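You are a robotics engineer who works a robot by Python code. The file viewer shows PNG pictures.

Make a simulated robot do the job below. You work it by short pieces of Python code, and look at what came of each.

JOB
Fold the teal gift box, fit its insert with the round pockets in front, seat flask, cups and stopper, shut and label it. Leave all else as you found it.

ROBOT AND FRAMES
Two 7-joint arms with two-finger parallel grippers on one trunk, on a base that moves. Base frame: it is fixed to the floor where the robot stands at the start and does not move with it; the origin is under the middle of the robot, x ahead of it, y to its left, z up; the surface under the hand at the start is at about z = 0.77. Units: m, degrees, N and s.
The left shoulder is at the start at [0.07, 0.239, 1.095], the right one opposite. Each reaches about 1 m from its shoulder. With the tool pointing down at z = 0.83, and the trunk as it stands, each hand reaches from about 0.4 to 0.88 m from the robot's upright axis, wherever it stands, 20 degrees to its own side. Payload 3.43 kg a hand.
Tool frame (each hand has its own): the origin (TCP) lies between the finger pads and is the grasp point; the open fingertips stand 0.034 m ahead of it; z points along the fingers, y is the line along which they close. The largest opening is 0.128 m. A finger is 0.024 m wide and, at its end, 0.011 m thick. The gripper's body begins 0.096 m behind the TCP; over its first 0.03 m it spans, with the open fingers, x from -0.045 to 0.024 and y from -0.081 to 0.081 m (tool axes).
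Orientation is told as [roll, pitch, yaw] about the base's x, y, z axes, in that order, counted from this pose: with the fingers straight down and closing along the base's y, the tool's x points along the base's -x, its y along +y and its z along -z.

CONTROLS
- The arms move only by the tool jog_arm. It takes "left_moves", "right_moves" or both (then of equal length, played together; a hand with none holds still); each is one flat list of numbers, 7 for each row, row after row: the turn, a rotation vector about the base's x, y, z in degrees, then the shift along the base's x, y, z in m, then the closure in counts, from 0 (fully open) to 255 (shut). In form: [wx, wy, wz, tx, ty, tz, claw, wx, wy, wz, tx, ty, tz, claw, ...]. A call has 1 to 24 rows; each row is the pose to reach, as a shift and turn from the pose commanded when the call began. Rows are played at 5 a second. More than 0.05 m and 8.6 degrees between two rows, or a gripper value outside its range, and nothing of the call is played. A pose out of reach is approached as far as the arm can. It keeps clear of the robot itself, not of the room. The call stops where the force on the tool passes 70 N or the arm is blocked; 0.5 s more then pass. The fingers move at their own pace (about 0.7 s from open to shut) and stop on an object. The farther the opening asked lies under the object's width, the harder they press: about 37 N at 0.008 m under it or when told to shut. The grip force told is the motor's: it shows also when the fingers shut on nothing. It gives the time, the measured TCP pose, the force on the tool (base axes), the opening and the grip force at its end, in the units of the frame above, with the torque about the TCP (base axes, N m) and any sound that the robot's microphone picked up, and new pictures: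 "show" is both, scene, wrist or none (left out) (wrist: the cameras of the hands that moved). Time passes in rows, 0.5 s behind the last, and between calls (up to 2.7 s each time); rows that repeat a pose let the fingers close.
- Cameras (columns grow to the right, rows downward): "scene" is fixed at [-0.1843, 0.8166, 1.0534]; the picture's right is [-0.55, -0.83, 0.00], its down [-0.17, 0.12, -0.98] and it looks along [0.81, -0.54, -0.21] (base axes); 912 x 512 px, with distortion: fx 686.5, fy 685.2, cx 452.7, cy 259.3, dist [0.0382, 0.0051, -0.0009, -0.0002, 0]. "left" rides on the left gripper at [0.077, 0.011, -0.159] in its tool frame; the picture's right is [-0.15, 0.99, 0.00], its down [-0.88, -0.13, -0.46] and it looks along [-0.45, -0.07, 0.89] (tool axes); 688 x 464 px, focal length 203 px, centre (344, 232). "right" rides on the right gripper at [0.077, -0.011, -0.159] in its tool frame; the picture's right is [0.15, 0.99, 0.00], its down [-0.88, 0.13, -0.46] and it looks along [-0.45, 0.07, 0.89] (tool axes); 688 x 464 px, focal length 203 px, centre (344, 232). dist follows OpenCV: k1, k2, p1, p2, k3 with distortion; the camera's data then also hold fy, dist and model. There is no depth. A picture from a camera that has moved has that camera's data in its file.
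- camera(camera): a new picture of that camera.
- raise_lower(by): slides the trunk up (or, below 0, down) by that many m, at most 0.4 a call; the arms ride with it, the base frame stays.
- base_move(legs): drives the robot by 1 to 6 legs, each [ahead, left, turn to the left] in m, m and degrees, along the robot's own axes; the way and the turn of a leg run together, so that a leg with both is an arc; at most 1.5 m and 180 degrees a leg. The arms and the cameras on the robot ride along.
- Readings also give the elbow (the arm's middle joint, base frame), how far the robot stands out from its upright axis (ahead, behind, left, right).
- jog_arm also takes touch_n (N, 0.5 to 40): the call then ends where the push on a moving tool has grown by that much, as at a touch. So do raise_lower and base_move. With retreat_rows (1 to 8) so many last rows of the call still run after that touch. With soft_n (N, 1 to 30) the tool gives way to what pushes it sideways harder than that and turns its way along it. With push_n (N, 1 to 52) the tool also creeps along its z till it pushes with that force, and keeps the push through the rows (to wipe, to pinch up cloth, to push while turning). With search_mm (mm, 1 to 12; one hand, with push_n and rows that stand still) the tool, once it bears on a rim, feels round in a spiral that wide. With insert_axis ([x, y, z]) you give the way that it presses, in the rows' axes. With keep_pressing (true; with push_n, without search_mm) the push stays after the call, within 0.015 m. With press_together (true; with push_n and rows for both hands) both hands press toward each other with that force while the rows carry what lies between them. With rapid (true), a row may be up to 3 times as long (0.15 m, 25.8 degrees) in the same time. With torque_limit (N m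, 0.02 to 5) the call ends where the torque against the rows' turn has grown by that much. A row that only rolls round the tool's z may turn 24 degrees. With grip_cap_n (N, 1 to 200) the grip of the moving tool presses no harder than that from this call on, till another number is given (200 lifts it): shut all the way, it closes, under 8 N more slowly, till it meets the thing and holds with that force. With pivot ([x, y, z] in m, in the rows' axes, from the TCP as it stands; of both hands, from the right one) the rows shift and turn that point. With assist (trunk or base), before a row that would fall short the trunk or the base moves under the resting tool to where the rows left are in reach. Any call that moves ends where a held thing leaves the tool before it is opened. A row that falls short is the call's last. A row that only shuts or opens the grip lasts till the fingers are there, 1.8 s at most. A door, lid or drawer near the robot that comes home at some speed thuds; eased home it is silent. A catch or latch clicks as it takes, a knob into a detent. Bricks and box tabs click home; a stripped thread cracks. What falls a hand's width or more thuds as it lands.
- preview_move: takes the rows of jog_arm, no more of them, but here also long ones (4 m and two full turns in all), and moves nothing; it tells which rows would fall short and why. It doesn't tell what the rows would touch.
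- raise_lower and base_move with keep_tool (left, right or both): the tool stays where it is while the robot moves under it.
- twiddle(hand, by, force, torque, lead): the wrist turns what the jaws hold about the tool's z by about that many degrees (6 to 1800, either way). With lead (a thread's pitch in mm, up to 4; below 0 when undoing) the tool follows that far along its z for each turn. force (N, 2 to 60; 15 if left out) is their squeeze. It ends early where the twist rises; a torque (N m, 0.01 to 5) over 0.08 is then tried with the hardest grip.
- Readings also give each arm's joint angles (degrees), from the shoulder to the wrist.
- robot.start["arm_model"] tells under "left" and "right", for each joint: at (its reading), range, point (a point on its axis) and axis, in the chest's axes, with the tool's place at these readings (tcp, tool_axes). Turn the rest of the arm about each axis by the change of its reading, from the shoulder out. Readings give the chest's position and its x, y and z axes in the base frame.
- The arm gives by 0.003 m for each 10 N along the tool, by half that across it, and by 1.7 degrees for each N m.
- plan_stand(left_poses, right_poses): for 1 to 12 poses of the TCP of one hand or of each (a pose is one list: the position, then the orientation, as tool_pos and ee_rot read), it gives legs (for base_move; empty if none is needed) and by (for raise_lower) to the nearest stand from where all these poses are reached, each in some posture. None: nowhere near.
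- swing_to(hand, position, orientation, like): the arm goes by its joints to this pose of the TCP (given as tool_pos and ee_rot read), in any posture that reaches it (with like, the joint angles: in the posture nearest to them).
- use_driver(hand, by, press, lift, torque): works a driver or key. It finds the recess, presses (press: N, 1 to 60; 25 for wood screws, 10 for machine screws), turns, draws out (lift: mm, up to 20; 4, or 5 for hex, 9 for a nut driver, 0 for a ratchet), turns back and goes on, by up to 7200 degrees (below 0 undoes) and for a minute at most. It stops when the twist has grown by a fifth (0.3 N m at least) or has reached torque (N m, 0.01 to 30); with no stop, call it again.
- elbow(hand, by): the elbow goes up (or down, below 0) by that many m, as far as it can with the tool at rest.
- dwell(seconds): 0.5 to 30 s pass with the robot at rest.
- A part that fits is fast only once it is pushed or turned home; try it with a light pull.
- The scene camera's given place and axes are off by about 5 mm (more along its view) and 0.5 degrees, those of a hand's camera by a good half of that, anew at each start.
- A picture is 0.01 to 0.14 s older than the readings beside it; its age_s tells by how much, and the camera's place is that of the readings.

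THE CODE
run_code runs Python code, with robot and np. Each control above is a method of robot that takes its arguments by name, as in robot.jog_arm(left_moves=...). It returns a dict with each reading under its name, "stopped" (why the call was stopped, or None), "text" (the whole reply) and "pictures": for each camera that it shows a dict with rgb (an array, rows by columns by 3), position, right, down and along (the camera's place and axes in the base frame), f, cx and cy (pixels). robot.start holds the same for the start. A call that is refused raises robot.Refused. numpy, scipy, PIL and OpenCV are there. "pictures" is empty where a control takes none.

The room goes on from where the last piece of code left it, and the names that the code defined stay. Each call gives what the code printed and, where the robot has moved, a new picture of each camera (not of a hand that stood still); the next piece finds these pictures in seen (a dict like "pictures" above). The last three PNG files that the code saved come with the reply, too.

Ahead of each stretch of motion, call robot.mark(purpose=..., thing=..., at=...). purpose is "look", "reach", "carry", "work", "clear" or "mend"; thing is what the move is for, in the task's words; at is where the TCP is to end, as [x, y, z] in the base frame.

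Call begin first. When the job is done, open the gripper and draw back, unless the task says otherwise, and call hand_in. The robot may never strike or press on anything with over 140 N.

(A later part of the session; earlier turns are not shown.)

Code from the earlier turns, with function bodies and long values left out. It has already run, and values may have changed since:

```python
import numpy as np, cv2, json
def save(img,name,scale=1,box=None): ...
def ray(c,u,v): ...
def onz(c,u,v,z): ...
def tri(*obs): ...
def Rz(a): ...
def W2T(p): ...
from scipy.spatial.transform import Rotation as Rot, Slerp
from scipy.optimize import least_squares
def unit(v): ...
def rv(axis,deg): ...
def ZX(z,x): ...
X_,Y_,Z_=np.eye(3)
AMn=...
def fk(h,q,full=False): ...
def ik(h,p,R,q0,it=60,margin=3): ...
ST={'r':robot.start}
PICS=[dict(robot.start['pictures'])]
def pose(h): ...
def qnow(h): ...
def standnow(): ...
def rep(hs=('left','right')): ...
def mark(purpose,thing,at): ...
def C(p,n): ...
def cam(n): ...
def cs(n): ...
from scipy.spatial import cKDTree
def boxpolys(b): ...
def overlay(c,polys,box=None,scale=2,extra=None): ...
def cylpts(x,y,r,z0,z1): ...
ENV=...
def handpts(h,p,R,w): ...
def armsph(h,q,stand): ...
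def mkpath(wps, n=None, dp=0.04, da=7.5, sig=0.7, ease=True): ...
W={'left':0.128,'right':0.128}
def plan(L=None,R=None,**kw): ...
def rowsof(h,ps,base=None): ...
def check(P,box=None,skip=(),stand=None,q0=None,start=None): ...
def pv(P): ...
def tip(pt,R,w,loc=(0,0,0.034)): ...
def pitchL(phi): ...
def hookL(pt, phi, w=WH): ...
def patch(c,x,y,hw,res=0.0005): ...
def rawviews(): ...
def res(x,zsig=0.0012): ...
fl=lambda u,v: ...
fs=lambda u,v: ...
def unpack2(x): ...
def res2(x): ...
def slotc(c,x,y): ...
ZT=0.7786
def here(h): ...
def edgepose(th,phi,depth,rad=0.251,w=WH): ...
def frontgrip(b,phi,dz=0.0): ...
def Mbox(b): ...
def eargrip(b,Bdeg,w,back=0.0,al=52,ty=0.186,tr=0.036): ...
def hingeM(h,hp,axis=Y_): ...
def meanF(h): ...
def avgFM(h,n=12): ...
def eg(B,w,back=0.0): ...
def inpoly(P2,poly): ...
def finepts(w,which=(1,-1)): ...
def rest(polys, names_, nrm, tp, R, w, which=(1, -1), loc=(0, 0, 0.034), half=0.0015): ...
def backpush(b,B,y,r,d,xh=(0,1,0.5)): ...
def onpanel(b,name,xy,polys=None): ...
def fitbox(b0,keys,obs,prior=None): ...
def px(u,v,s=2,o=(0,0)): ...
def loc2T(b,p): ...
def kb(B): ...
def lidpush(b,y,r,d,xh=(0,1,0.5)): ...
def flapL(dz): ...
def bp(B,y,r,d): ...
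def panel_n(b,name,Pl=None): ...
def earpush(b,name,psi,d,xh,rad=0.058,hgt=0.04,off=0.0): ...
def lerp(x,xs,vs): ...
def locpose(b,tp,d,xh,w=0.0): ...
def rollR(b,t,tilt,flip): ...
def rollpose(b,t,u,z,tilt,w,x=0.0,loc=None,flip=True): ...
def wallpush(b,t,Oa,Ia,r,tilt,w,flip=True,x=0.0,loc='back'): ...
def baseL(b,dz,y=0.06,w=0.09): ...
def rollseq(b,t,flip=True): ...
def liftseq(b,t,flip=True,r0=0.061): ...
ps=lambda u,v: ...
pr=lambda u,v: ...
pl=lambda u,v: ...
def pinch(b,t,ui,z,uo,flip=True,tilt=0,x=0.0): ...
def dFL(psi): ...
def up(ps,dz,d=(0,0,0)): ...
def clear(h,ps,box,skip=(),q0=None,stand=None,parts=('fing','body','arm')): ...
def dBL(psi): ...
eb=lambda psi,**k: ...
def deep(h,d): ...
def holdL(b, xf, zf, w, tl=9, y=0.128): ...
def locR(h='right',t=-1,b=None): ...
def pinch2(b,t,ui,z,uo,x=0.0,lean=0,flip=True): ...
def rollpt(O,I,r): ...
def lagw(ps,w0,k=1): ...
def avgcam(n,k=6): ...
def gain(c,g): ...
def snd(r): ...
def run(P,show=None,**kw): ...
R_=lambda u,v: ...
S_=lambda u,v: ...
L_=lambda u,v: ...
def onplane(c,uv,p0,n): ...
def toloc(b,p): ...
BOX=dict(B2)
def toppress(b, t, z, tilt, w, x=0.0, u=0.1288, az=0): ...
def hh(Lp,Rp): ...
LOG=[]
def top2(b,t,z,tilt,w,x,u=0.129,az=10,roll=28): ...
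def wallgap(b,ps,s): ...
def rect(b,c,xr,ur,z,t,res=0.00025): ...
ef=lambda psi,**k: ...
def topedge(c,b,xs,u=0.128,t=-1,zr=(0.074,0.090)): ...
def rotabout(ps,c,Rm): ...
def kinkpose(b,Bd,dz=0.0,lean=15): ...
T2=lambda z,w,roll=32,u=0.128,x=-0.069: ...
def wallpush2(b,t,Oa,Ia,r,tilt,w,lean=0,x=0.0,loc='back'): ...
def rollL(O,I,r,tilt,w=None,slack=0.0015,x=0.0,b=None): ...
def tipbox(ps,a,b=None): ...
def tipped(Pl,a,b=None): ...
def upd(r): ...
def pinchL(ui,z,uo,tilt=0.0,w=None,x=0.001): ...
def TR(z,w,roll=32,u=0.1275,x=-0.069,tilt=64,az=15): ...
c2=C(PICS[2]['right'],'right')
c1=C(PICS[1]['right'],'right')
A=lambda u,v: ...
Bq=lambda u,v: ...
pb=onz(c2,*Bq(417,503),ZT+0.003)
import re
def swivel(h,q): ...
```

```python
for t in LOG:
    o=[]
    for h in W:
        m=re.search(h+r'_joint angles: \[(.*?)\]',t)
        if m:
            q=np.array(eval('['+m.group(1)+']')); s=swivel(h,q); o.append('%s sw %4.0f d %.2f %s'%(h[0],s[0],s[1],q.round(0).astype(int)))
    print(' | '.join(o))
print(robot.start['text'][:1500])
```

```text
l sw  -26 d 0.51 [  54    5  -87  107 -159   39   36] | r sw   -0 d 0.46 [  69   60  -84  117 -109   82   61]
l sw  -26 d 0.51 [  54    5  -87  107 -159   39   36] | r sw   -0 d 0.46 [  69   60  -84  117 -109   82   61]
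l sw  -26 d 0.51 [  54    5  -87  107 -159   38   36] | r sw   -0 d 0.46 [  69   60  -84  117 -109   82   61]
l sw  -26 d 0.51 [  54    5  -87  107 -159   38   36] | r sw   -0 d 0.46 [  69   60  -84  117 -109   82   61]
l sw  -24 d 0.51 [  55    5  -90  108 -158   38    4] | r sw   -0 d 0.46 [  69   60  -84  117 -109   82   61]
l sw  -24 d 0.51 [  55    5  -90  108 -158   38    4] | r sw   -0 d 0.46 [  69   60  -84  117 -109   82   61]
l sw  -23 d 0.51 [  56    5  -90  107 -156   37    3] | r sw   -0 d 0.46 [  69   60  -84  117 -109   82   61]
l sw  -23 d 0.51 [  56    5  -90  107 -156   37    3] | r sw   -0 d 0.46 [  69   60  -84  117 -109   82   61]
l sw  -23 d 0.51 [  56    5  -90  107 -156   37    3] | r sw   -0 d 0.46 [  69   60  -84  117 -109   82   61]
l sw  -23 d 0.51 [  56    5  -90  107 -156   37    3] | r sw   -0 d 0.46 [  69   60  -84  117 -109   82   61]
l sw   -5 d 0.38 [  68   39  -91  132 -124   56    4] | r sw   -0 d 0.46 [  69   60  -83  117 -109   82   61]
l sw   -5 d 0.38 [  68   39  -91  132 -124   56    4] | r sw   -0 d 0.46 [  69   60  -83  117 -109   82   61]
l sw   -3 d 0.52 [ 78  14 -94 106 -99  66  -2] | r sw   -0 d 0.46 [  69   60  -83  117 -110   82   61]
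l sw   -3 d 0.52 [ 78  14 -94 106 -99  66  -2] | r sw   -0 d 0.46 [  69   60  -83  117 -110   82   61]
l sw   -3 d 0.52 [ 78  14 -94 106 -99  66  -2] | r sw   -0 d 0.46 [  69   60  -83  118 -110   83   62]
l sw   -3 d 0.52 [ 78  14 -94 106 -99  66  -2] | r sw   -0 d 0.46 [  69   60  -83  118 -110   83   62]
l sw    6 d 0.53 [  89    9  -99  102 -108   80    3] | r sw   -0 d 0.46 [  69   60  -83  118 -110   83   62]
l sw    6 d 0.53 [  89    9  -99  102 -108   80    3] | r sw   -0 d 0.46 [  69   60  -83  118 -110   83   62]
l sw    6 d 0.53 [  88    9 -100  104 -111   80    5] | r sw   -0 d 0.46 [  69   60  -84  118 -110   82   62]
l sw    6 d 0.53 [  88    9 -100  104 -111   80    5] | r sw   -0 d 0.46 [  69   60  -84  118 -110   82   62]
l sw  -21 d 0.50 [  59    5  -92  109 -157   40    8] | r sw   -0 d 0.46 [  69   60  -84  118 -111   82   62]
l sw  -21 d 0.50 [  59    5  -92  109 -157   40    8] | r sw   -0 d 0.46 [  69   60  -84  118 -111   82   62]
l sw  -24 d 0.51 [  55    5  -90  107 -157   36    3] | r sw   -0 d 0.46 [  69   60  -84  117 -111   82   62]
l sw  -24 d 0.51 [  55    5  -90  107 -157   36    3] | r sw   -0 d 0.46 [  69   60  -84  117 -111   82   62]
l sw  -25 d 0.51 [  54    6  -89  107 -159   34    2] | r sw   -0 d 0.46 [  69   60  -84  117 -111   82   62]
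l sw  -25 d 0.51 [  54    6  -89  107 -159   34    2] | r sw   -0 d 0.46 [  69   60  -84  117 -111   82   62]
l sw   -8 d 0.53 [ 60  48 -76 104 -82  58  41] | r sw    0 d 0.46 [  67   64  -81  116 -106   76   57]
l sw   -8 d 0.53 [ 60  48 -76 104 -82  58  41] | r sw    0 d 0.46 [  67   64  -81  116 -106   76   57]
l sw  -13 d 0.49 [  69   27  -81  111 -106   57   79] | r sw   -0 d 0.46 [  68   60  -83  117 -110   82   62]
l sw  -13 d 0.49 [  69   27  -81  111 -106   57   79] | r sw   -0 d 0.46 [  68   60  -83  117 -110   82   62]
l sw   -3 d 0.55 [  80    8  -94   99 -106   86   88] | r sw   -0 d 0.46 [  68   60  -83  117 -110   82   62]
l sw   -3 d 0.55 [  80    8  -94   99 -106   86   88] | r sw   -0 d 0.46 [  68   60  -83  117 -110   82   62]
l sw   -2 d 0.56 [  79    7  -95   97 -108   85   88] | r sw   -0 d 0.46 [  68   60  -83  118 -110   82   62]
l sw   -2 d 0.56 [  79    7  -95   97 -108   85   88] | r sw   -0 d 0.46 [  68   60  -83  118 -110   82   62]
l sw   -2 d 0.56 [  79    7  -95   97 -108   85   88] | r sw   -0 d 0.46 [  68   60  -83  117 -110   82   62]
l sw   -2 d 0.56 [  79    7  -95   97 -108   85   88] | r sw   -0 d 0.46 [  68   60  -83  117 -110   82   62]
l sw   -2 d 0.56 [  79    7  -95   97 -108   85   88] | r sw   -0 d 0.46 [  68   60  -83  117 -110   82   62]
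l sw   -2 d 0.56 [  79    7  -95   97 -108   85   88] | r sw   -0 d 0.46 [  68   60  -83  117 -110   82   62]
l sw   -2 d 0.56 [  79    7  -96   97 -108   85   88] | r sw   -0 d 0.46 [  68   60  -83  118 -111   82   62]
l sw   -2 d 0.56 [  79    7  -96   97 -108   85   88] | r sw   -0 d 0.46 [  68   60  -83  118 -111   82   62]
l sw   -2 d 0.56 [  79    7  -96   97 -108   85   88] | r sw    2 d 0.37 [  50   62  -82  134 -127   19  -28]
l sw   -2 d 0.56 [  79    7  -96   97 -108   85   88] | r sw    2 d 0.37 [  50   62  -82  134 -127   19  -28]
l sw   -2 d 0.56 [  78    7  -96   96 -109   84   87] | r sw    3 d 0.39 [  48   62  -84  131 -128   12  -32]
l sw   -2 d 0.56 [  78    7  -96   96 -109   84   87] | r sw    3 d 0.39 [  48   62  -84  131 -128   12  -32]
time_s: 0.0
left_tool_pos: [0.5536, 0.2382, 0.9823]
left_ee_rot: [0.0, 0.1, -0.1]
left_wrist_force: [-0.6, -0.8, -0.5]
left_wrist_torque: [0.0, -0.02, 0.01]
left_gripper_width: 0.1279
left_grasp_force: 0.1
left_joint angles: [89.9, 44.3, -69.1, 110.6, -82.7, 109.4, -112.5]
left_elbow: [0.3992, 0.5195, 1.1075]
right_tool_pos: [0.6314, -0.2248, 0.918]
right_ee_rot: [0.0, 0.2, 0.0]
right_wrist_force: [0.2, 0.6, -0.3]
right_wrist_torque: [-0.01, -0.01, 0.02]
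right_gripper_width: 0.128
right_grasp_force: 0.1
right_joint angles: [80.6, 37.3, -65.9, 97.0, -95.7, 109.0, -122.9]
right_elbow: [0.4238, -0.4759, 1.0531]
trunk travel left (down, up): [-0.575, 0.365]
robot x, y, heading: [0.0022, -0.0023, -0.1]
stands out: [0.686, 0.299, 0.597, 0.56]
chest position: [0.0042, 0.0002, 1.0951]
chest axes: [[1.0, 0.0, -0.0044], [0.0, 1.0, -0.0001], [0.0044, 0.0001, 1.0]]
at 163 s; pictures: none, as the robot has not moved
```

```python
ETREE={k:cKDTree(v) for k,v in ENV.items()}
def iksw(h,ps,stand,sw,q0=None):
    Cc=np.array([stand[0],stand[1],stand[3]]); Rc=Rz(np.radians(stand[2])); p=Rc.T@(ps[0]-Cc); R=Rc.T@ps[1]
    m=AMn[h]; q,ep,ea=ik(h,p,R,qnow(h) if q0 is None else q0,it=40)
    def f(q):
        pp,RR=fk(h,q); return np.r_[(p-pp)*1000,250*Rot.from_matrix(R@RR.T).as_rotvec(),0.1*(swivel(h,q)[0]-sw)]
    o=least_squares(f,np.clip(q,m['rg'][:,0]+3.01,m['rg'][:,1]-3.01),bounds=(m['rg'][:,0]+3,m['rg'][:,1]-3),max_nfev=40)
    return o.x,np.linalg.norm(o.fun[:6])/1000
def armclear(h,q,stand,keys=('card',)):
    pts,rad=armsph(h,q,stand); return min((ETREE[k].query(pts)[0]-rad).min() for k in keys)
RLn=ZX(-Z_,-Y_); RRn=ZX(-Z_,Y_)
for stand in [(-0.36,0.15,0,1.19),(-0.36,0.15,0,1.30),(-0.36,0.15,0,1.38),(-0.33,0.1,0,1.32),(-0.33,0.08,-10,1.32),(-0.33,0.08,-10,1.4)]:
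  for tilt,yy in ((0,0.515),(15,0.49),(25,0.47)):
    ps=(np.array([0.385,yy,0.825]),rv(X_,tilt)@RLn,0.03); o=[]
    for sw in (-15,0,20,40):
        q,e=iksw('left',ps,stand,sw); o.append('%d:%.3f(e%.3f sw%.0f)'%(sw,armclear('left',q,stand),e,swivel('left',q)[0]))
    print(stand,tilt,ps[1][:,2].round(2),'d%.2f'%swivel('left',q)[1],o)
```

```text
(-0.36, 0.15, 0, 1.19) 0 [ 0.  0. -1.] d0.70 ['-15:-0.030(e0.000 sw-15)', '0:-0.013(e0.000 sw-0)', '20:0.010(e0.000 sw20)', '40:0.030(e0.000 sw40)']
(-0.36, 0.15, 0, 1.19) 15 [ 0.    0.26 -0.97] d0.69 ['-15:-0.035(e0.000 sw-15)', '0:-0.018(e0.000 sw0)', '20:0.006(e0.000 sw20)', '40:0.026(e0.000 sw40)']
(-0.36, 0.15, 0, 1.19) 25 [ 0.    0.42 -0.91] d0.70 ['-15:-0.037(e0.000 sw-15)', '0:-0.027(e0.000 sw0)', '20:-0.005(e0.000 sw20)', '40:0.016(e0.000 sw40)']
(-0.36, 0.15, 0, 1.3) 0 [ 0.  0. -1.] d0.73 ['-15:-0.005(e0.000 sw-15)', '0:0.007(e0.000 sw0)', '20:0.025(e0.000 sw20)', '40:0.037(e0.000 sw40)']
(-0.36, 0.15, 0, 1.3) 15 [ 0.    0.26 -0.97] d0.72 ['-15:-0.013(e0.000 sw-15)', '0:0.001(e0.000 sw0)', '20:0.020(e0.000 sw20)', '40:0.032(e0.000 sw40)']
(-0.36, 0.15, 0, 1.3) 25 [ 0.    0.42 -0.91] d0.73 ['-15:-0.024(e0.000 sw-15)', '0:-0.010(e0.000 sw0)', '20:0.008(e0.000 sw20)', '40:0.022(e0.000 sw40)']
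(-0.36, 0.15, 0, 1.38) 0 [ 0.  0. -1.] d0.76 ['-15:0.018(e0.000 sw-15)', '0:0.024(e0.000 sw0)', '20:0.029(e0.000 sw20)', '40:0.034(e0.000 sw40)']
(-0.36, 0.15, 0, 1.38) 15 [ 0.    0.26 -0.97] d0.76 ['-15:0.009(e0.000 sw-15)', '0:0.016(e0.000 sw-0)', '20:0.023(e0.000 sw20)', '40:0.029(e0.000 sw40)']
(-0.36, 0.15, 0, 1.38) 25 [ 0.    0.42 -0.91] d0.76 ['-15:0.003(e0.000 sw-15)', '0:0.008(e0.000 sw-0)', '20:0.015(e0.000 sw20)', '40:0.021(e0.000 sw40)']
(-0.33, 0.1, 0, 1.32) 0 [ 0.  0. -1.] d0.72 ['-15:-0.003(e0.000 sw-15)', '0:0.011(e0.000 sw0)', '20:0.030(e0.000 sw20)', '40:0.043(e0.000 sw40)']
(-0.33, 0.1, 0, 1.32) 15 [ 0.    0.26 -0.97] d0.71 ['-15:-0.012(e0.000 sw-15)', '0:0.005(e0.000 sw-0)', '20:0.026(e0.000 sw20)', '40:0.040(e0.000 sw40)']
(-0.33, 0.1, 0, 1.32) 25 [ 0.    0.42 -0.91] d0.71 ['-15:-0.023(e0.000 sw-15)', '0:-0.006(e0.000 sw0)', '20:0.016(e0.000 sw20)', '40:0.032(e0.000 sw40)']
(-0.33, 0.08, -10, 1.32) 0 [ 0.  0. -1.] d0.69 ['-15:-0.007(e0.000 sw-15)', '0:0.011(e0.000 sw0)', '20:0.034(e0.000 sw20)', '40:0.051(e0.000 sw40)']
(-0.33, 0.08, -10, 1.32) 15 [ 0.    0.26 -0.97] d0.68 ['-15:-0.011(e0.000 sw-12)', '0:0.005(e0.000 sw-0)', '20:0.031(e0.000 sw20)', '40:0.049(e0.000 sw40)']
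(-0.33, 0.08, -10, 1.32) 25 [ 0.    0.42 -0.91] d0.67 ['-15:-0.026(e0.000 sw-15)', '0:-0.005(e0.000 sw-0)', '20:0.023(e0.000 sw20)', '40:0.041(e0.000 sw40)']
(-0.33, 0.08, -10, 1.4) 0 [ 0.  0. -1.] d0.73 ['-15:0.014(e0.000 sw-15)', '0:0.027(e0.000 sw0)', '20:0.040(e0.000 sw20)', '40:0.053(e0.000 sw40)']
(-0.33, 0.08, -10, 1.4) 15 [ 0.    0.26 -0.97] d0.71 ['-15:0.005(e0.000 sw-15)', '0:0.020(e0.000 sw-0)', '20:0.036(e0.000 sw20)', '40:0.051(e0.000 sw40)']
(-0.33, 0.08, -10, 1.4) 25 [ 0.    0.42 -0.91] d0.71 ['-15:-0.006(e0.000 sw-15)', '0:0.010(e0.000 sw-0)', '20:0.028(e0.000 sw20)', '40:0.043(e0.000 sw40)']
at 163 s; pictures: none, as the robot has not moved
```

```python
s=avgcam('scene',4); r_=avgcam('right',4)
save(r_['rgb'],'r.png',6,(340,25,530,190)); save(s['rgb'],'s.png',4,(230,100,530,340))
print(tri((s,*px(426,188,1.5)),(r_,*px(768,180,1.5))))
print(tri((s,*px(580,490,1.5)),(r_,*px(586,247,1.5))))
```

```text
(array([0.2369, 0.4224, 1.0445]), [array([0. , 0.4]), array([ 0.2, -0.2])])
(array([0.0932, 0.4017, 0.7818]), [array([0.4, 0.6]), array([ 0.3, -0.1])])
at 163 s; pictures: r.png, s.png
```

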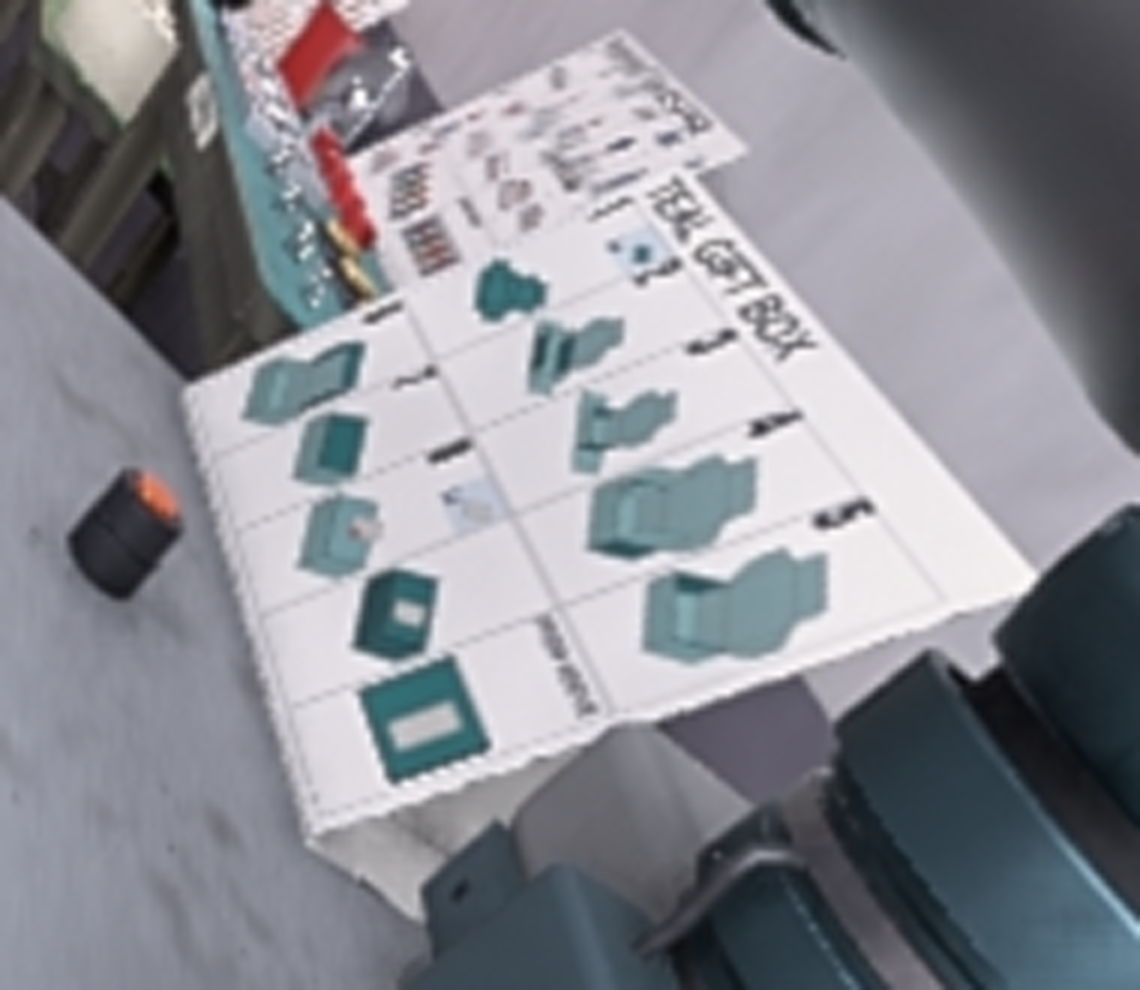

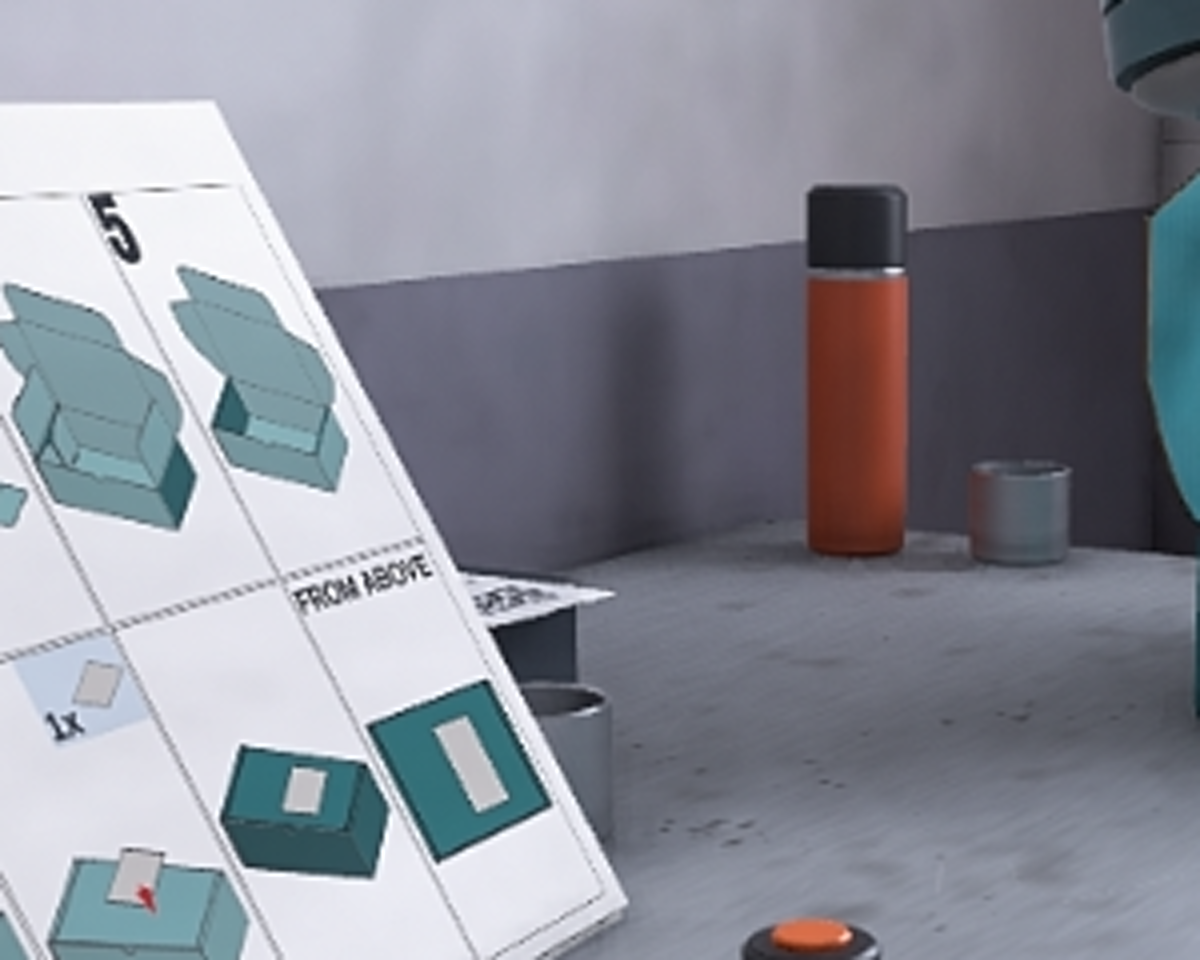

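```python
for i,p in enumerate(PICS):
    for n in p:
        c=C(p[n],n); print(i,n,c['position'].round(2),c['along'].round(2))
save(robot.start['pictures']['scene']['rgb'],'a.png',1.2); save(robot.start['pictures']['left']['rgb'],'b.png',1.5); save(robot.start['pictures']['right']['rgb'],'c.png',1.5)
```

```text
0 scene [-0.4   1.13  1.06] [ 0.47 -0.86 -0.2 ]
0 right [-0.24 -0.14  1.08] [ 0.43 -0.16 -0.89]
0 left [-0.08  0.32  1.14] [ 0.37 -0.27 -0.89]
1 left [-0.08  0.32  1.24] [ 0.37 -0.27 -0.89]
1 right [-0.24 -0.14  1.18] [ 0.43 -0.15 -0.89]
2 scene [-0.4   1.13  1.06] [ 0.47 -0.86 -0.2 ]
2 right [-0.04 -0.12  1.18] [ 0.45  0.07 -0.89]
2 left [-0.12  0.36  1.24] [ 0.45 -0.06 -0.89]
3 right [ 0.07 -0.06  1.  ] [ 0.33  0.06 -0.94]
3 left [-0.3  -0.    0.93] [ 0.68  0.45 -0.58]
4 right [ 0.07 -0.06  0.99] [ 0.33  0.06 -0.94]
5 left [-0.3  -0.    0.93] [ 0.68  0.45 -0.58]
5 right [ 0.07 -0.06  0.99] [ 0.34  0.06 -0.94]
at 163 s; pictures: a.png, b.png, c.png
```

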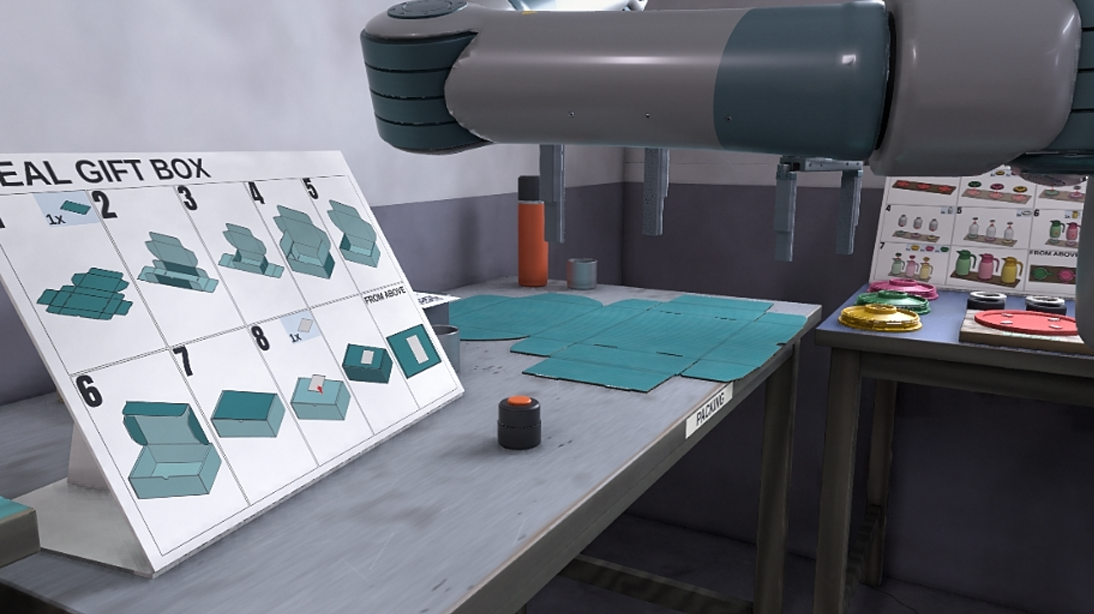

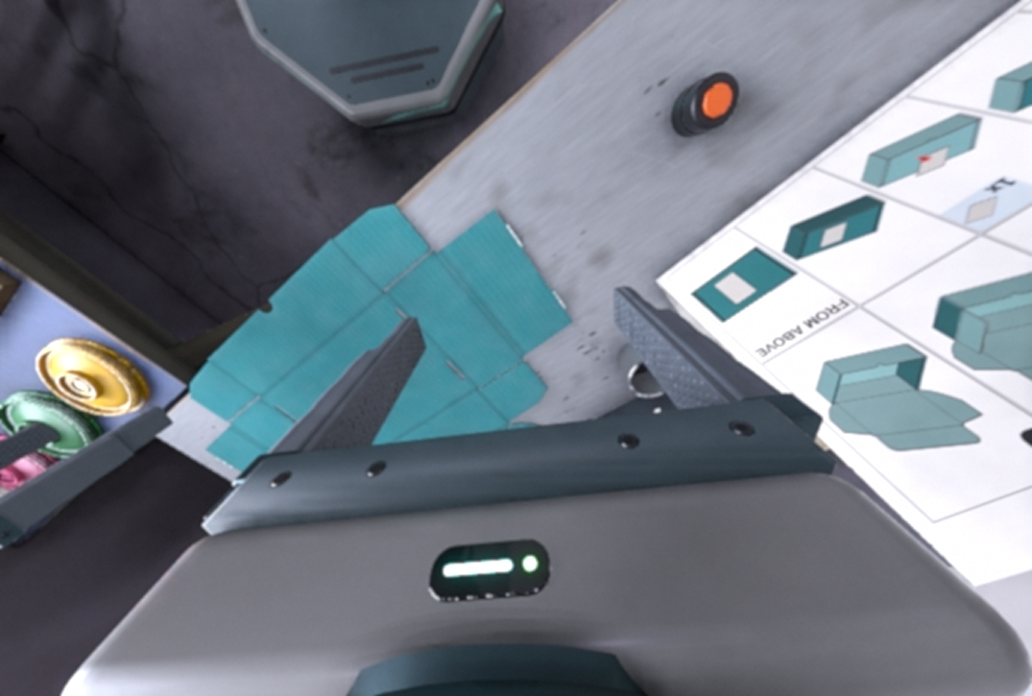

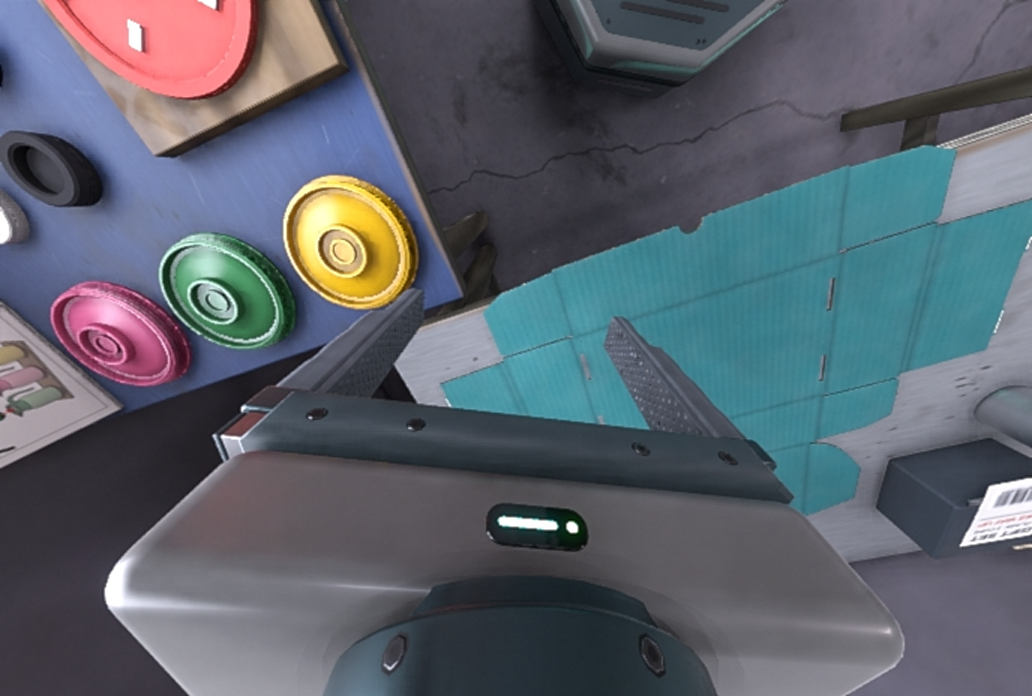

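```python
s0=C(PICS[0]['scene'],'scene'); o=W2T([0,0,0]); print(o)
d=ray(s0,898,250); c=s0['position']; t=((o-c)[:2]@d[:2])/(d[:2]@d[:2]); p=c+t*d; print('chest front dist',np.linalg.norm((p-o)[:2]),p)
for z in (0.2,0.25,0.3):
    print(z,[ (onz(r_,*px(u,v,1.5),z)[:2]-np.array(standnow()[:2])).round(2) for u,v in [(0,215),(190,275),(255,370),(205,470),(0,590),(0,400),(8,243)]])
```

```text
[-0.6195  0.3249  0.    ]
chest front dist 0.15233771238448654 [-0.4677  0.313   0.9239]
0.2 [array([-0.15,  0.29]), array([0.09, 0.31]), array([0.27, 0.14]), array([ 0.28, -0.07]), array([ 0.15, -0.23]), array([ 0.02, -0.01]), array([-0.11,  0.24])]
0.25 [array([-0.12,  0.26]), array([0.11, 0.27]), array([0.28, 0.12]), array([ 0.28, -0.07]), array([ 0.17, -0.23]), array([ 0.04, -0.02]), array([-0.08,  0.22])]
0.3 [array([-0.08,  0.23]), array([0.12, 0.24]), array([0.28, 0.1 ]), array([ 0.29, -0.08]), array([ 0.18, -0.22]), array([ 0.06, -0.03]), array([-0.05,  0.19])]
at 163 s; pictures: none, as the robot has not moved
```

```python
fr=np.array([0.0932,0.4017,0.7818]); tr_=np.array([0.2369,0.4224,1.0445]); ey=rv(Z_,8)@Y_
card=np.array([fr+(tr_-fr)*a+ey*b for a in np.linspace(0,1,31) for b in np.linspace(0,0.43,44)])
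cb=np.array([fr+ey*b+rv(Z_,8)@X_*a for a in np.linspace(0,0.19,15) for b in np.linspace(0,0.43,30)])
ENV['card']=np.vstack([card,cb]); ENV['wall']=ENV['wall']+[0.01,0,0]; ETREE={k:cKDTree(v) for k,v in ENV.items()}
BT={**BOX,'x':0.06,'y':0.0,'yaw':0}
def azp(az,pitch): return np.array([np.cos(np.radians(az))*np.cos(np.radians(pitch)),np.sin(np.radians(az))*np.cos(np.radians(pitch)),-np.sin(np.radians(pitch))])
Rf=ZX(azp(20,12),Z_)
tests={'ins':('left',(np.array([0.386,0.515,0.83]),RLn,0.02)),'insUp':('left',(np.array([0.386,0.515,1.15]),RLn,0.02)),
 'insOver':('left',(np.array([0.04,0.05,1.12]),RLn,0.02)),'insIn':('left',(np.array([0.06,0,0.833]),RLn,0.02)),
 'flask':('right',(np.array([0.378,-0.256,0.89]),Rf,0.06)),'flIn':('right',(np.array([0.10,0,0.85]),rv(Y_,-15)@rv(X_,-12)@RRn,0.06)),
 'cupR':('right',(np.array([0.283,-0.278,0.84]),rv(Z_,-45)@RRn,0.06)),'cupRin':('right',(np.array([0.015,-0.08,0.845]),rv(Z_,45)@RRn,0.06)),
 'cupL':('left',(np.array([0.172,0.338,0.84]),rv(Z_,-45)@RLn,0.06)),'cupLin':('left',(np.array([0.015,0.08,0.845]),rv(Z_,-45)@RLn,0.06)),
 'stop':('left',(np.array([-0.034,0.5,0.835]),RLn,0.05)),'stopIn':('left',(np.array([0.015,0,0.84]),RLn,0.05))}
for stand in [(-0.30,0.13,0,1.38),(-0.30,0.13,-6,1.40),(-0.28,0.15,-5,1.42)]:
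    print(stand)
    for k,(h,ps) in tests.items():
        q0=np.array([80,30,-80,100,-100,80,-10.]) if h=='left' else np.array([70,50,-80,100,-100,60,0.])
        o=[]
        for sw in ((-15,0,20) if k=='ins' else (0,)):
            q,e=iksw(h,ps,stand,sw,q0); o.append('%.3f(e%.3f sw%.0f)'%(armclear(h,q,stand),e,swivel(h,q)[0]))
        print('  ',k,'d%.2f'%swivel(h,q)[1],q.round(0),o)
```

```text
(-0.3, 0.13, 0, 1.38)
   ins d0.71 [  70.   35. -107.   55.  -87.   58.  -69.] ['0.022(e0.000 sw-15)', '0.038(e0.000 sw-0)', '0.059(e0.000 sw20)']
   insUp d0.64 [ 90.  47. -90.  78. -90.  90. -59.] ['0.283(e0.000 sw-0)']
   insOver d0.42 [ 88.   2. -93. 124. -93.  89.  33.] ['0.270(e0.000 sw0)']
   insIn d0.57 [  65.   -5. -116.   96. -118.   71.   21.] ['0.149(e0.000 sw-0)']
   flask d0.63 [  22.   51.  -56.   79. -110.  -18.  -13.] ['0.685(e0.000 sw-0)']
   flIn d0.44 [  60.   26. -113.  121. -143.   93.   19.] ['0.357(e0.000 sw-0)']
   cupR d0.62 [  51.   50.  -76.   82. -112.   70.  -13.] ['0.648(e0.000 sw0)']
   cupRin d0.39 [  46.   48.  -98.  130. -139.   80.  -46.] ['0.482(e0.000 sw0)']
   cupL d0.51 [  55.   42.  -94.  108. -123.   74.  -63.] ['0.048(e0.000 sw0)']
   cupLin d0.49 [  65.    4. -118.  112. -125.   75.  -16.] ['0.115(e0.000 sw-0)']
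   stop d0.39 [  -8.   65.  -39.  130. -141.   76.  -36.] ['0.167(e0.000 sw7)']
   stopIn d0.54 [  65.   -7. -118.  101. -120.   73.   29.] ['0.159(e0.000 sw0)']
(-0.3, 0.13, -6, 1.4)
   ins d0.70 [  65.   43. -103.   58.  -91.   56.  -66.] ['0.025(e0.000 sw-15)', '0.043(e0.000 sw-0)', '0.064(e0.000 sw20)']
   insUp d0.62 [ 88.  57. -89.  84. -91.  89. -57.] ['0.283(e0.000 sw-0)']
   insOver d0.40 [ 86.   7. -95. 128. -96.  88.  37.] ['0.276(e0.000 sw-0)']
   insIn d0.56 [  63.    0. -116.   97. -121.   70.   24.] ['0.152(e0.000 sw-0)']
   flask d0.66 [  32.   45.  -69.   71. -116.  -20.   -5.] ['0.685(e0.000 sw-0)']
   flIn d0.47 [  60.   20. -115.  115. -143.   89.   15.] ['0.357(e0.000 sw-0)']
   cupR d0.65 [  56.   41.  -83.   74. -111.   68.  -16.] ['0.648(e0.000 sw0)']
   cupRin d0.42 [  50.   42. -103.  124. -138.   77.  -49.] ['0.482(e0.000 sw0)']
   cupL d0.50 [  48.   48.  -88.  109. -127.   73.  -63.] ['0.048(e0.000 sw-0)']
   cupLin d0.48 [  63.    9. -119.  113. -129.   74.  -12.] ['0.115(e0.000 sw-0)']
   stop d0.40 [ -23.   65.  -28.  129. -145.   70.  -34.] ['0.167(e0.000 sw15)']
   stopIn d0.54 [  64.   -2. -119.  102. -123.   72.   32.] ['0.163(e0.000 sw-0)']
(-0.28, 0.15, -5, 1.42)
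   ins d0.69 [  64.   41. -104.   61.  -93.   54.  -62.] ['0.030(e0.000 sw-15)', '0.048(e0.000 sw-0)', '0.070(e0.000 sw20)']
   insUp d0.60 [ 85.  56. -88.  89. -93.  88. -52.] ['0.283(e0.000 sw0)']
   insOver d0.41 [ 84.   2. -97. 126. -99.  88.  40.] ['0.283(e0.000 sw-0)']
   insIn d0.58 [  62.   -4. -118.   93. -121.   69.   26.] ['0.162(e0.000 sw0)']
   flask d0.67 [  27.   46.  -63.   69. -128.  -22.    4.] ['0.685(e0.000 sw-0)']
   flIn d0.47 [  57.   23. -116.  116. -148.   89.   16.] ['0.357(e0.000 sw-0)']
   cupR d0.65 [  51.   44.  -79.   75. -113.   67.  -17.] ['0.648(e0.000 sw-0)']
   cupRin d0.42 [  43.   46. -100.  124. -142.   77.  -52.] ['0.482(e0.000 sw-0)']
   cupL d0.50 [  48.   44.  -92.  109. -130.   72.  -59.] ['0.048(e0.000 sw0)']
   cupLin d0.50 [  62.    4. -122.  109. -130.   72.  -10.] ['0.125(e0.000 sw-0)']
   stop d0.40 [ -27.   55.  -23.  128. -149.   76.  -40.] ['0.167(e0.000 sw4)']
   stopIn d0.56 [  62.   -7. -121.   98. -123.   70.   34.] ['0.174(e0.000 sw-0)']
at 163 s; pictures: none, as the robot has not moved
```

```python
im=gain(s,3.0); im=im['rgb'] if isinstance(im,dict) else im
save(im,'a.png',3,(380,330,760,512))
print([onplane(s,px(u,v,1.5),np.array([0,-0.30,0]),Y_).round(3) for u,v in [(700,705),(940,765),(965,600)]])
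STD=(-0.29,0.14,-4,1.41)
def ride(ps,s0,s1):
    Rm=Rz(np.radians(s1[2]-s0[2])); c0=np.array([s0[0],s0[1],s0[3]]); c1=np.array([s1[0],s1[1],s1[3]])
    return (c1+Rm@(ps[0]-c0),Rm@ps[1],ps[2])
Rpost=(np.array([0.17,-0.33,1.08]),ZX(azp(18,28),Z_),0.10)
Rpre=ride(Rpost,STD,standnow()); print(Rpre[0])
print(here('right')[0],TR(0.088,0.03)[0],TR(0.11,0.032)[0])
P=plan(R=[TR(0.086,0.030),TR(0.118,0.034),(np.array([-0.16,-0.12,0.95]),Slerp([0,1],Rot.from_matrix([TR(0.1,0.03)[1],Rpre[1]]))(0.4).as_matrix(),0.06),Rpre])
check(P,BOX); pv(P)
```

```text
[array([ 0.333, -0.3  ,  0.176]), array([-0.073, -0.3  ,  0.186]), array([-0.096, -0.3  ,  0.455])]
[-0.095  -0.322   0.8615]
[-0.1437  0.0168  0.8548] [-0.1472  0.0174  0.8849] [-0.1481  0.0174  0.9064]
rows 12 ik {'right': array([0.002, 0.45 ])} q {'right': array([ -41.,   72.,   13.,  124., -146.,   15.,   30.])}
  near: r-fing-b_FR 0.002@9, r-fing-b_OR 0.002@9, r-fing-b_IR 0.002@9, r-fing-b_IL 0.003@0, lbody-r-fing 0.003@2, r-fing-b_F 0.005@0, r-fing-b_FL 0.007@0, r-fing-b_OL 0.008@0, lbody-r-body 0.021@0, r-body-b_F 0.029@0
every row is in reach
at 163 s; pictures: scene, a.png
```

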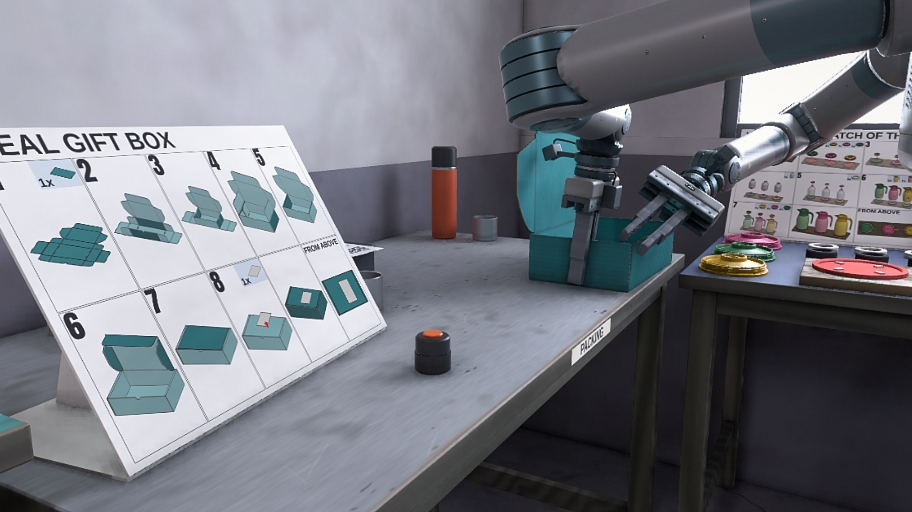

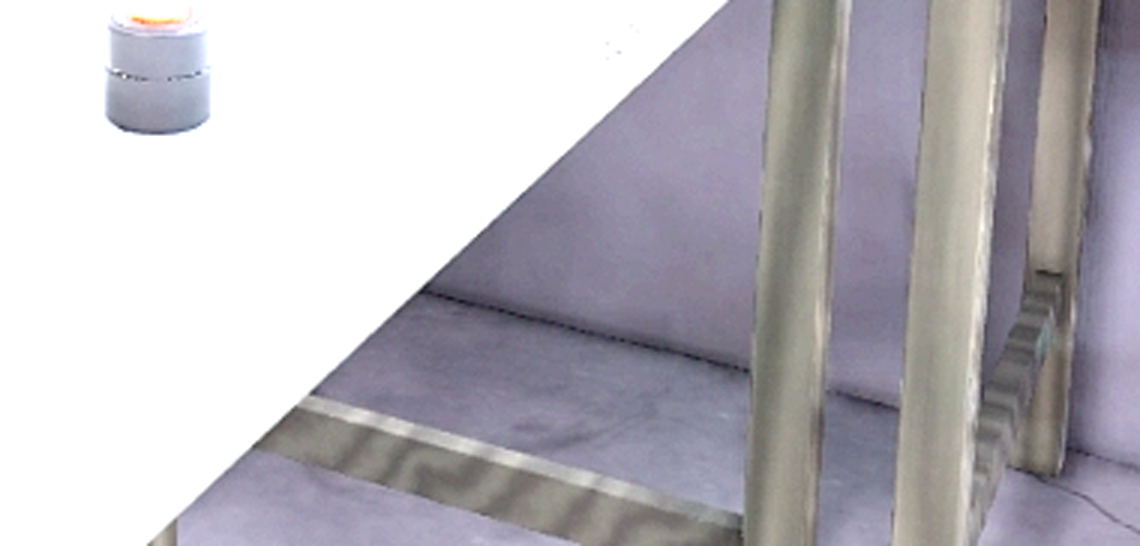

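```python
Rpost=(np.array([0.17,-0.34,1.13]),ZX(azp(18,35),Z_),0.10); Rpre=ride(Rpost,STD,standnow())
sl=lambda A,B,t:Slerp([0,1],Rot.from_matrix([A,B]))(t).as_matrix()
Ra=TR(0.12,0.034)
pr1=[TR(0.072,0.024),TR(0.088,0.030),TR(0.105,0.033)]
pr2=mkpath([pr1[-1],Ra,(np.array([-0.165,-0.10,0.945]),sl(Ra[1],Rpre[1],0.35),0.055),Rpre],n=11)
pL,RL_=pose('left'); print(here('left')[0],pL)
L0=(pL+[0,0,0.0005],here('left')[1],0.0)
def carry(ps,b0,b1):
    Rm=Rz(np.radians(b1['yaw']-b0['yaw'])); return (np.array([b1['x'],b1['y'],0])+Rm@(ps[0]-np.array([b0['x'],b0['y'],0])),Rm@ps[1],ps[2])
L1=carry(L0,BOX,BT)
pl_=[here('left')]*2+[L0]*3+mkpath([L0,L1],n=9)
P={'left':pl_,'right':pr1+pr2}
bs=[BOX]*5+[{**BOX,'x':BOX['x']+(p[0]-L0[0])[0],'y':BOX['y']+(p[0]-L0[0])[1]} for p in pl_[5:]]
check(P,bs); pv(P)
```

```text
[-0.0536  0.0402  0.8168] [-0.0514  0.0403  0.8196]
rows 14 ik {'left': array([0., 0.]), 'right': array([0.006, 1.289])} q {'left': array([  79.,   13.,  -95.,   81., -105.,   80.,   68.]), 'right': array([  90.,   97., -118.,  128., -143.,   18.,   41.])}
  near: l-fing-b_BL 0.000@11, r-fing-b_IL 0.001@0, l-fing-b_FL 0.001@2, l-fing-b_IL 0.002@13, l-fing-b_OL 0.002@13, l-fing-b_base 0.002@0, r-fing-b_OL 0.003@0, r-fing-b_FL 0.003@0, l-fing-table 0.003@0, r-fing-b_F 0.004@0, lbody-r-fing 0.004@4, l-body-b_lid 0.010@13, l-body-b_DL 0.011@13, lbody-r-body 0.018@1, r-body-b_F 0.020@0, l-body-b_tuck 0.022@13
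every row is in reach
at 163 s; pictures: scene
```

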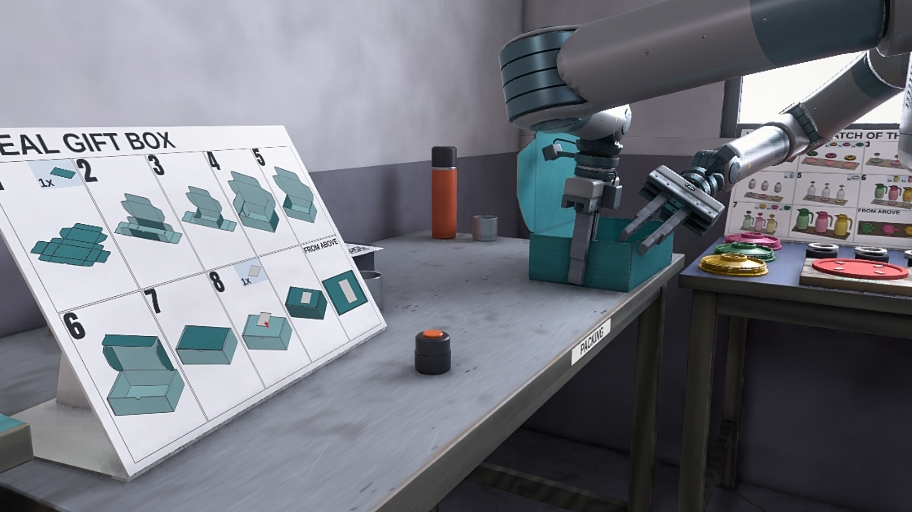

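```python
pr1=[TR(0.072,0.024),up(TR(0.088,0.029),0,(-0.001,-0.001,0)),up(TR(0.103,0.031),0,(-0.006,-0.008,0))]
pr2=mkpath([pr1[-1],up(TR(0.118,0.034),0,(-0.018,-0.03,0)),(np.array([-0.175,-0.11,0.945]),sl(Ra[1],Rpre[1],0.35),0.055),Rpre],n=11)
P={'left':pl_,'right':pr1+pr2}; print(len(pl_),len(pr1+pr2))
check(P,bs)
mark('carry','teal gift box',L1[0])
r=run(P,grip_cap_n=18); rep()
```

```text
14 15
rows 14 ik {'left': array([0., 0.]), 'right': array([0.007, 1.513])} q {'left': array([  79.,   13.,  -95.,   81., -105.,   80.,   68.]), 'right': array([  93.,   98., -120.,  129., -143.,   17.,   39.])}
  near: l-fing-b_BL 0.000@11, r-fing-b_IL 0.001@0, l-fing-b_FL 0.001@2, l-fing-b_IL 0.002@13, l-fing-b_OL 0.002@13, l-fing-b_base 0.002@0, r-fing-b_OL 0.003@0, r-fing-b_FL 0.003@0, l-fing-table 0.003@0, r-fing-b_F 0.004@0, l-body-b_lid 0.010@13, l-body-b_DL 0.011@13, lbody-r-fing 0.014@1, lbody-r-body 0.019@1, r-body-b_F 0.020@0, l-body-b_tuck 0.022@13
off right [-0.0014  0.0042 -0.0009]
t 170.4 stopped: None []
  l p [0.0605 0.1305 0.82  ] z [ 0.105  0.01  -0.994] x [ 0.995 -0.004  0.105] F [-0.3 -0.3  3.1] M [-0.29 -0.25 -0.15] w 0.0092 g 17.3 q [  80.   15.  -95.   83. -105.   80.   70.]
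  r p [-0.0997 -0.316   0.9124] z [ 0.749  0.345 -0.566] x [0.507 0.253 0.824] F [-0.3  0.1 -0.3] M [0.04 0.03 0.01] w 0.0974 g 0.0 q [ -40.   68.   26.  131. -120.   34.    8.]
at 170 s; pictures: scene, right, left
```

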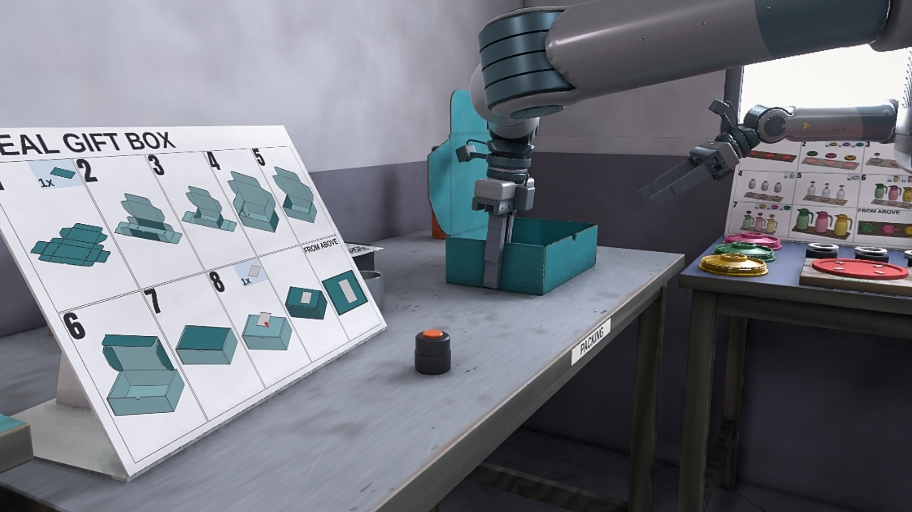

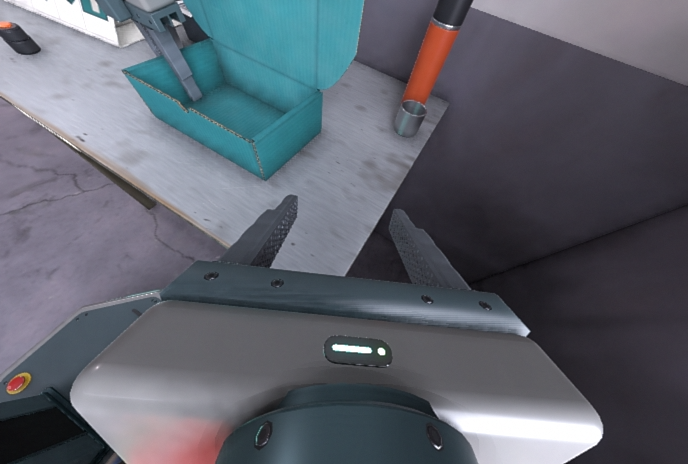

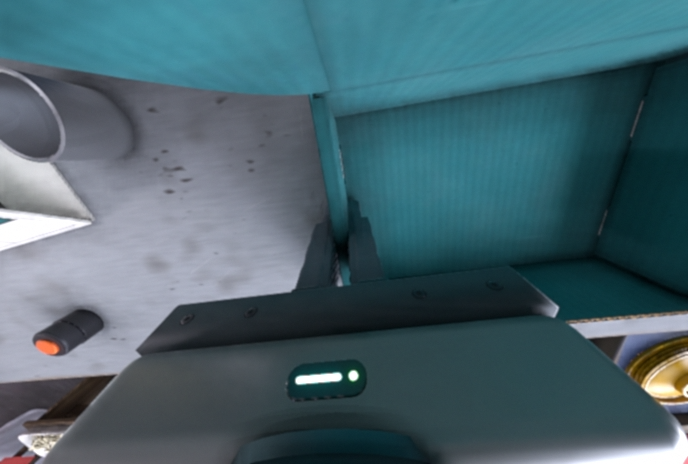

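```python
PICS.append(dict(seen))
BOX.update(x=0.06,y=0.0,yaw=0)
Lpost=(np.array([0.37,0.47,1.18]),RLn,0.03); Lpre=ride(Lpost,STD,standnow()); print(Lpre[0])
h0=here('left'); o=(h0[0],h0[1],0.026)
pl_=[o]+mkpath([o,up(o,0.075,(-0.012,0,0)),(np.array([0.03,0.22,0.945]),rv(Z_,-25)@h0[1],0.03),Lpre])
P={'left':pl_}; q=check(P,BOX); pv(P)
# drive check
for t in (0,0.33,0.66,1):
    s0_=standnow(); st=tuple(np.array(s0_[:3])*(1-t)+np.array(STD[:3])*t)+(STD[3],)
    print(t,clear('left',ride(Lpre,s0_,st),BOX,stand=st,q0=q['left'])[0],clear('right',ride(here('right'),s0_,st),BOX,stand=st)[0])
```

```text
[0.0326 0.4922 0.9618]
rows 16 ik {'left': array([0., 0.])} q {'left': array([ 91.,  53., -91.,  91., -89.,  90., -47.])}
  near: l-fing-b_base 0.004@0, l-fing-b_IL 0.006@2, l-fing-table 0.006@0, l-fing-b_OL 0.007@3, l-fing-b_FL 0.010@2, l-fing-b_BL 0.011@2, l-body-b_DL 0.011@0, l-body-b_lid 0.011@0, l-body-b_tuck 0.018@1
every row is in reach
0 [(0.195, 'fing-card'), (0.256, 'body-card'), (0.32, 'fing-stop')] [(0.274, 'fing-b_DR'), (0.279, 'fing-b_tuck'), (0.282, 'fing-b_OR')]
0.33 [(0.116, 'fing-card'), (0.232, 'body-card'), (0.264, 'body-wall')] [(0.204, 'fing-b_DR'), (0.208, 'fing-b_tuck'), (0.222, 'fing-b_lid')]
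0.66 [(0.102, 'fing-card'), (0.153, 'body-wall'), (0.184, 'arm-wall')] [(0.146, 'fing-b_DR'), (0.155, 'fing-b_tuck'), (0.174, 'fing-b_lid')]
1 [(0.04, 'body-wall'), (0.07, 'arm-wall'), (0.091, 'fing-wall')] [(0.126, 'fing-b_DR'), (0.143, 'fing-b_tuck'), (0.158, 'fing-b_lid')]
at 170 s; pictures: scene
```

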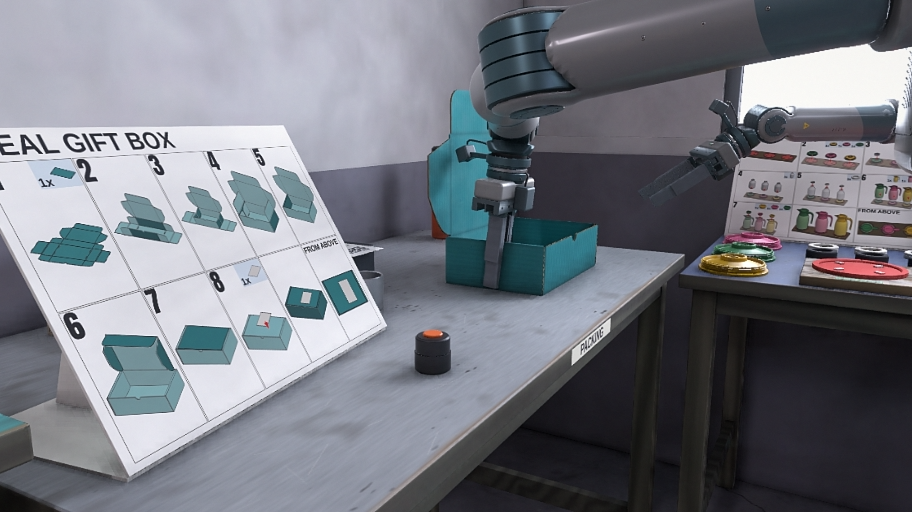

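```python
Lpost=(np.array([0.30,0.47,1.18]),RLn,0.03); Lpre=ride(Lpost,STD,standnow()); print(Lpre[0])
pl_=[o]+mkpath([o,up(o,0.075,(-0.012,0,0)),(np.array([0.02,0.22,0.945]),rv(Z_,-25)@h0[1],0.03),Lpre])
P={'left':pl_}; q=check(P,BOX)
mark('reach','insert',Lpost[0])
r=run(P,grip_cap_n=200); rep(['left'])
VB={n:cam(n) for n in ('scene','left','right')}
for n in VB: save(overlay(VB[n],boxpolys(BOX),scale=1.5),n+'.png')
```

```text
[-0.0371  0.4855  0.9618]
rows 16 ik {'left': array([0., 0.])} q {'left': array([ 91.,  60., -92., 106., -89.,  90., -39.])}
  near: l-fing-b_base 0.004@0, l-fing-b_IL 0.006@2, l-fing-table 0.006@0, l-fing-b_OL 0.008@3, l-fing-b_FL 0.010@2, l-fing-b_BL 0.011@2, l-body-b_DL 0.011@0, l-body-b_lid 0.011@0, l-body-b_tuck 0.018@1
t 175.2 stopped: None []
  l p [-0.0353  0.4837  0.9624] z [-0.005 -0.002 -1.   ] x [ 0.095 -0.995  0.002] F [-0.5  0.6 -0.3] M [ 0.03 -0.04  0.03] w 0.0292 g 0.0 q [ 91.  60. -91. 107. -89.  90. -39.]
at 175 s; pictures: scene, left, scene.png, left.png, right.png
```

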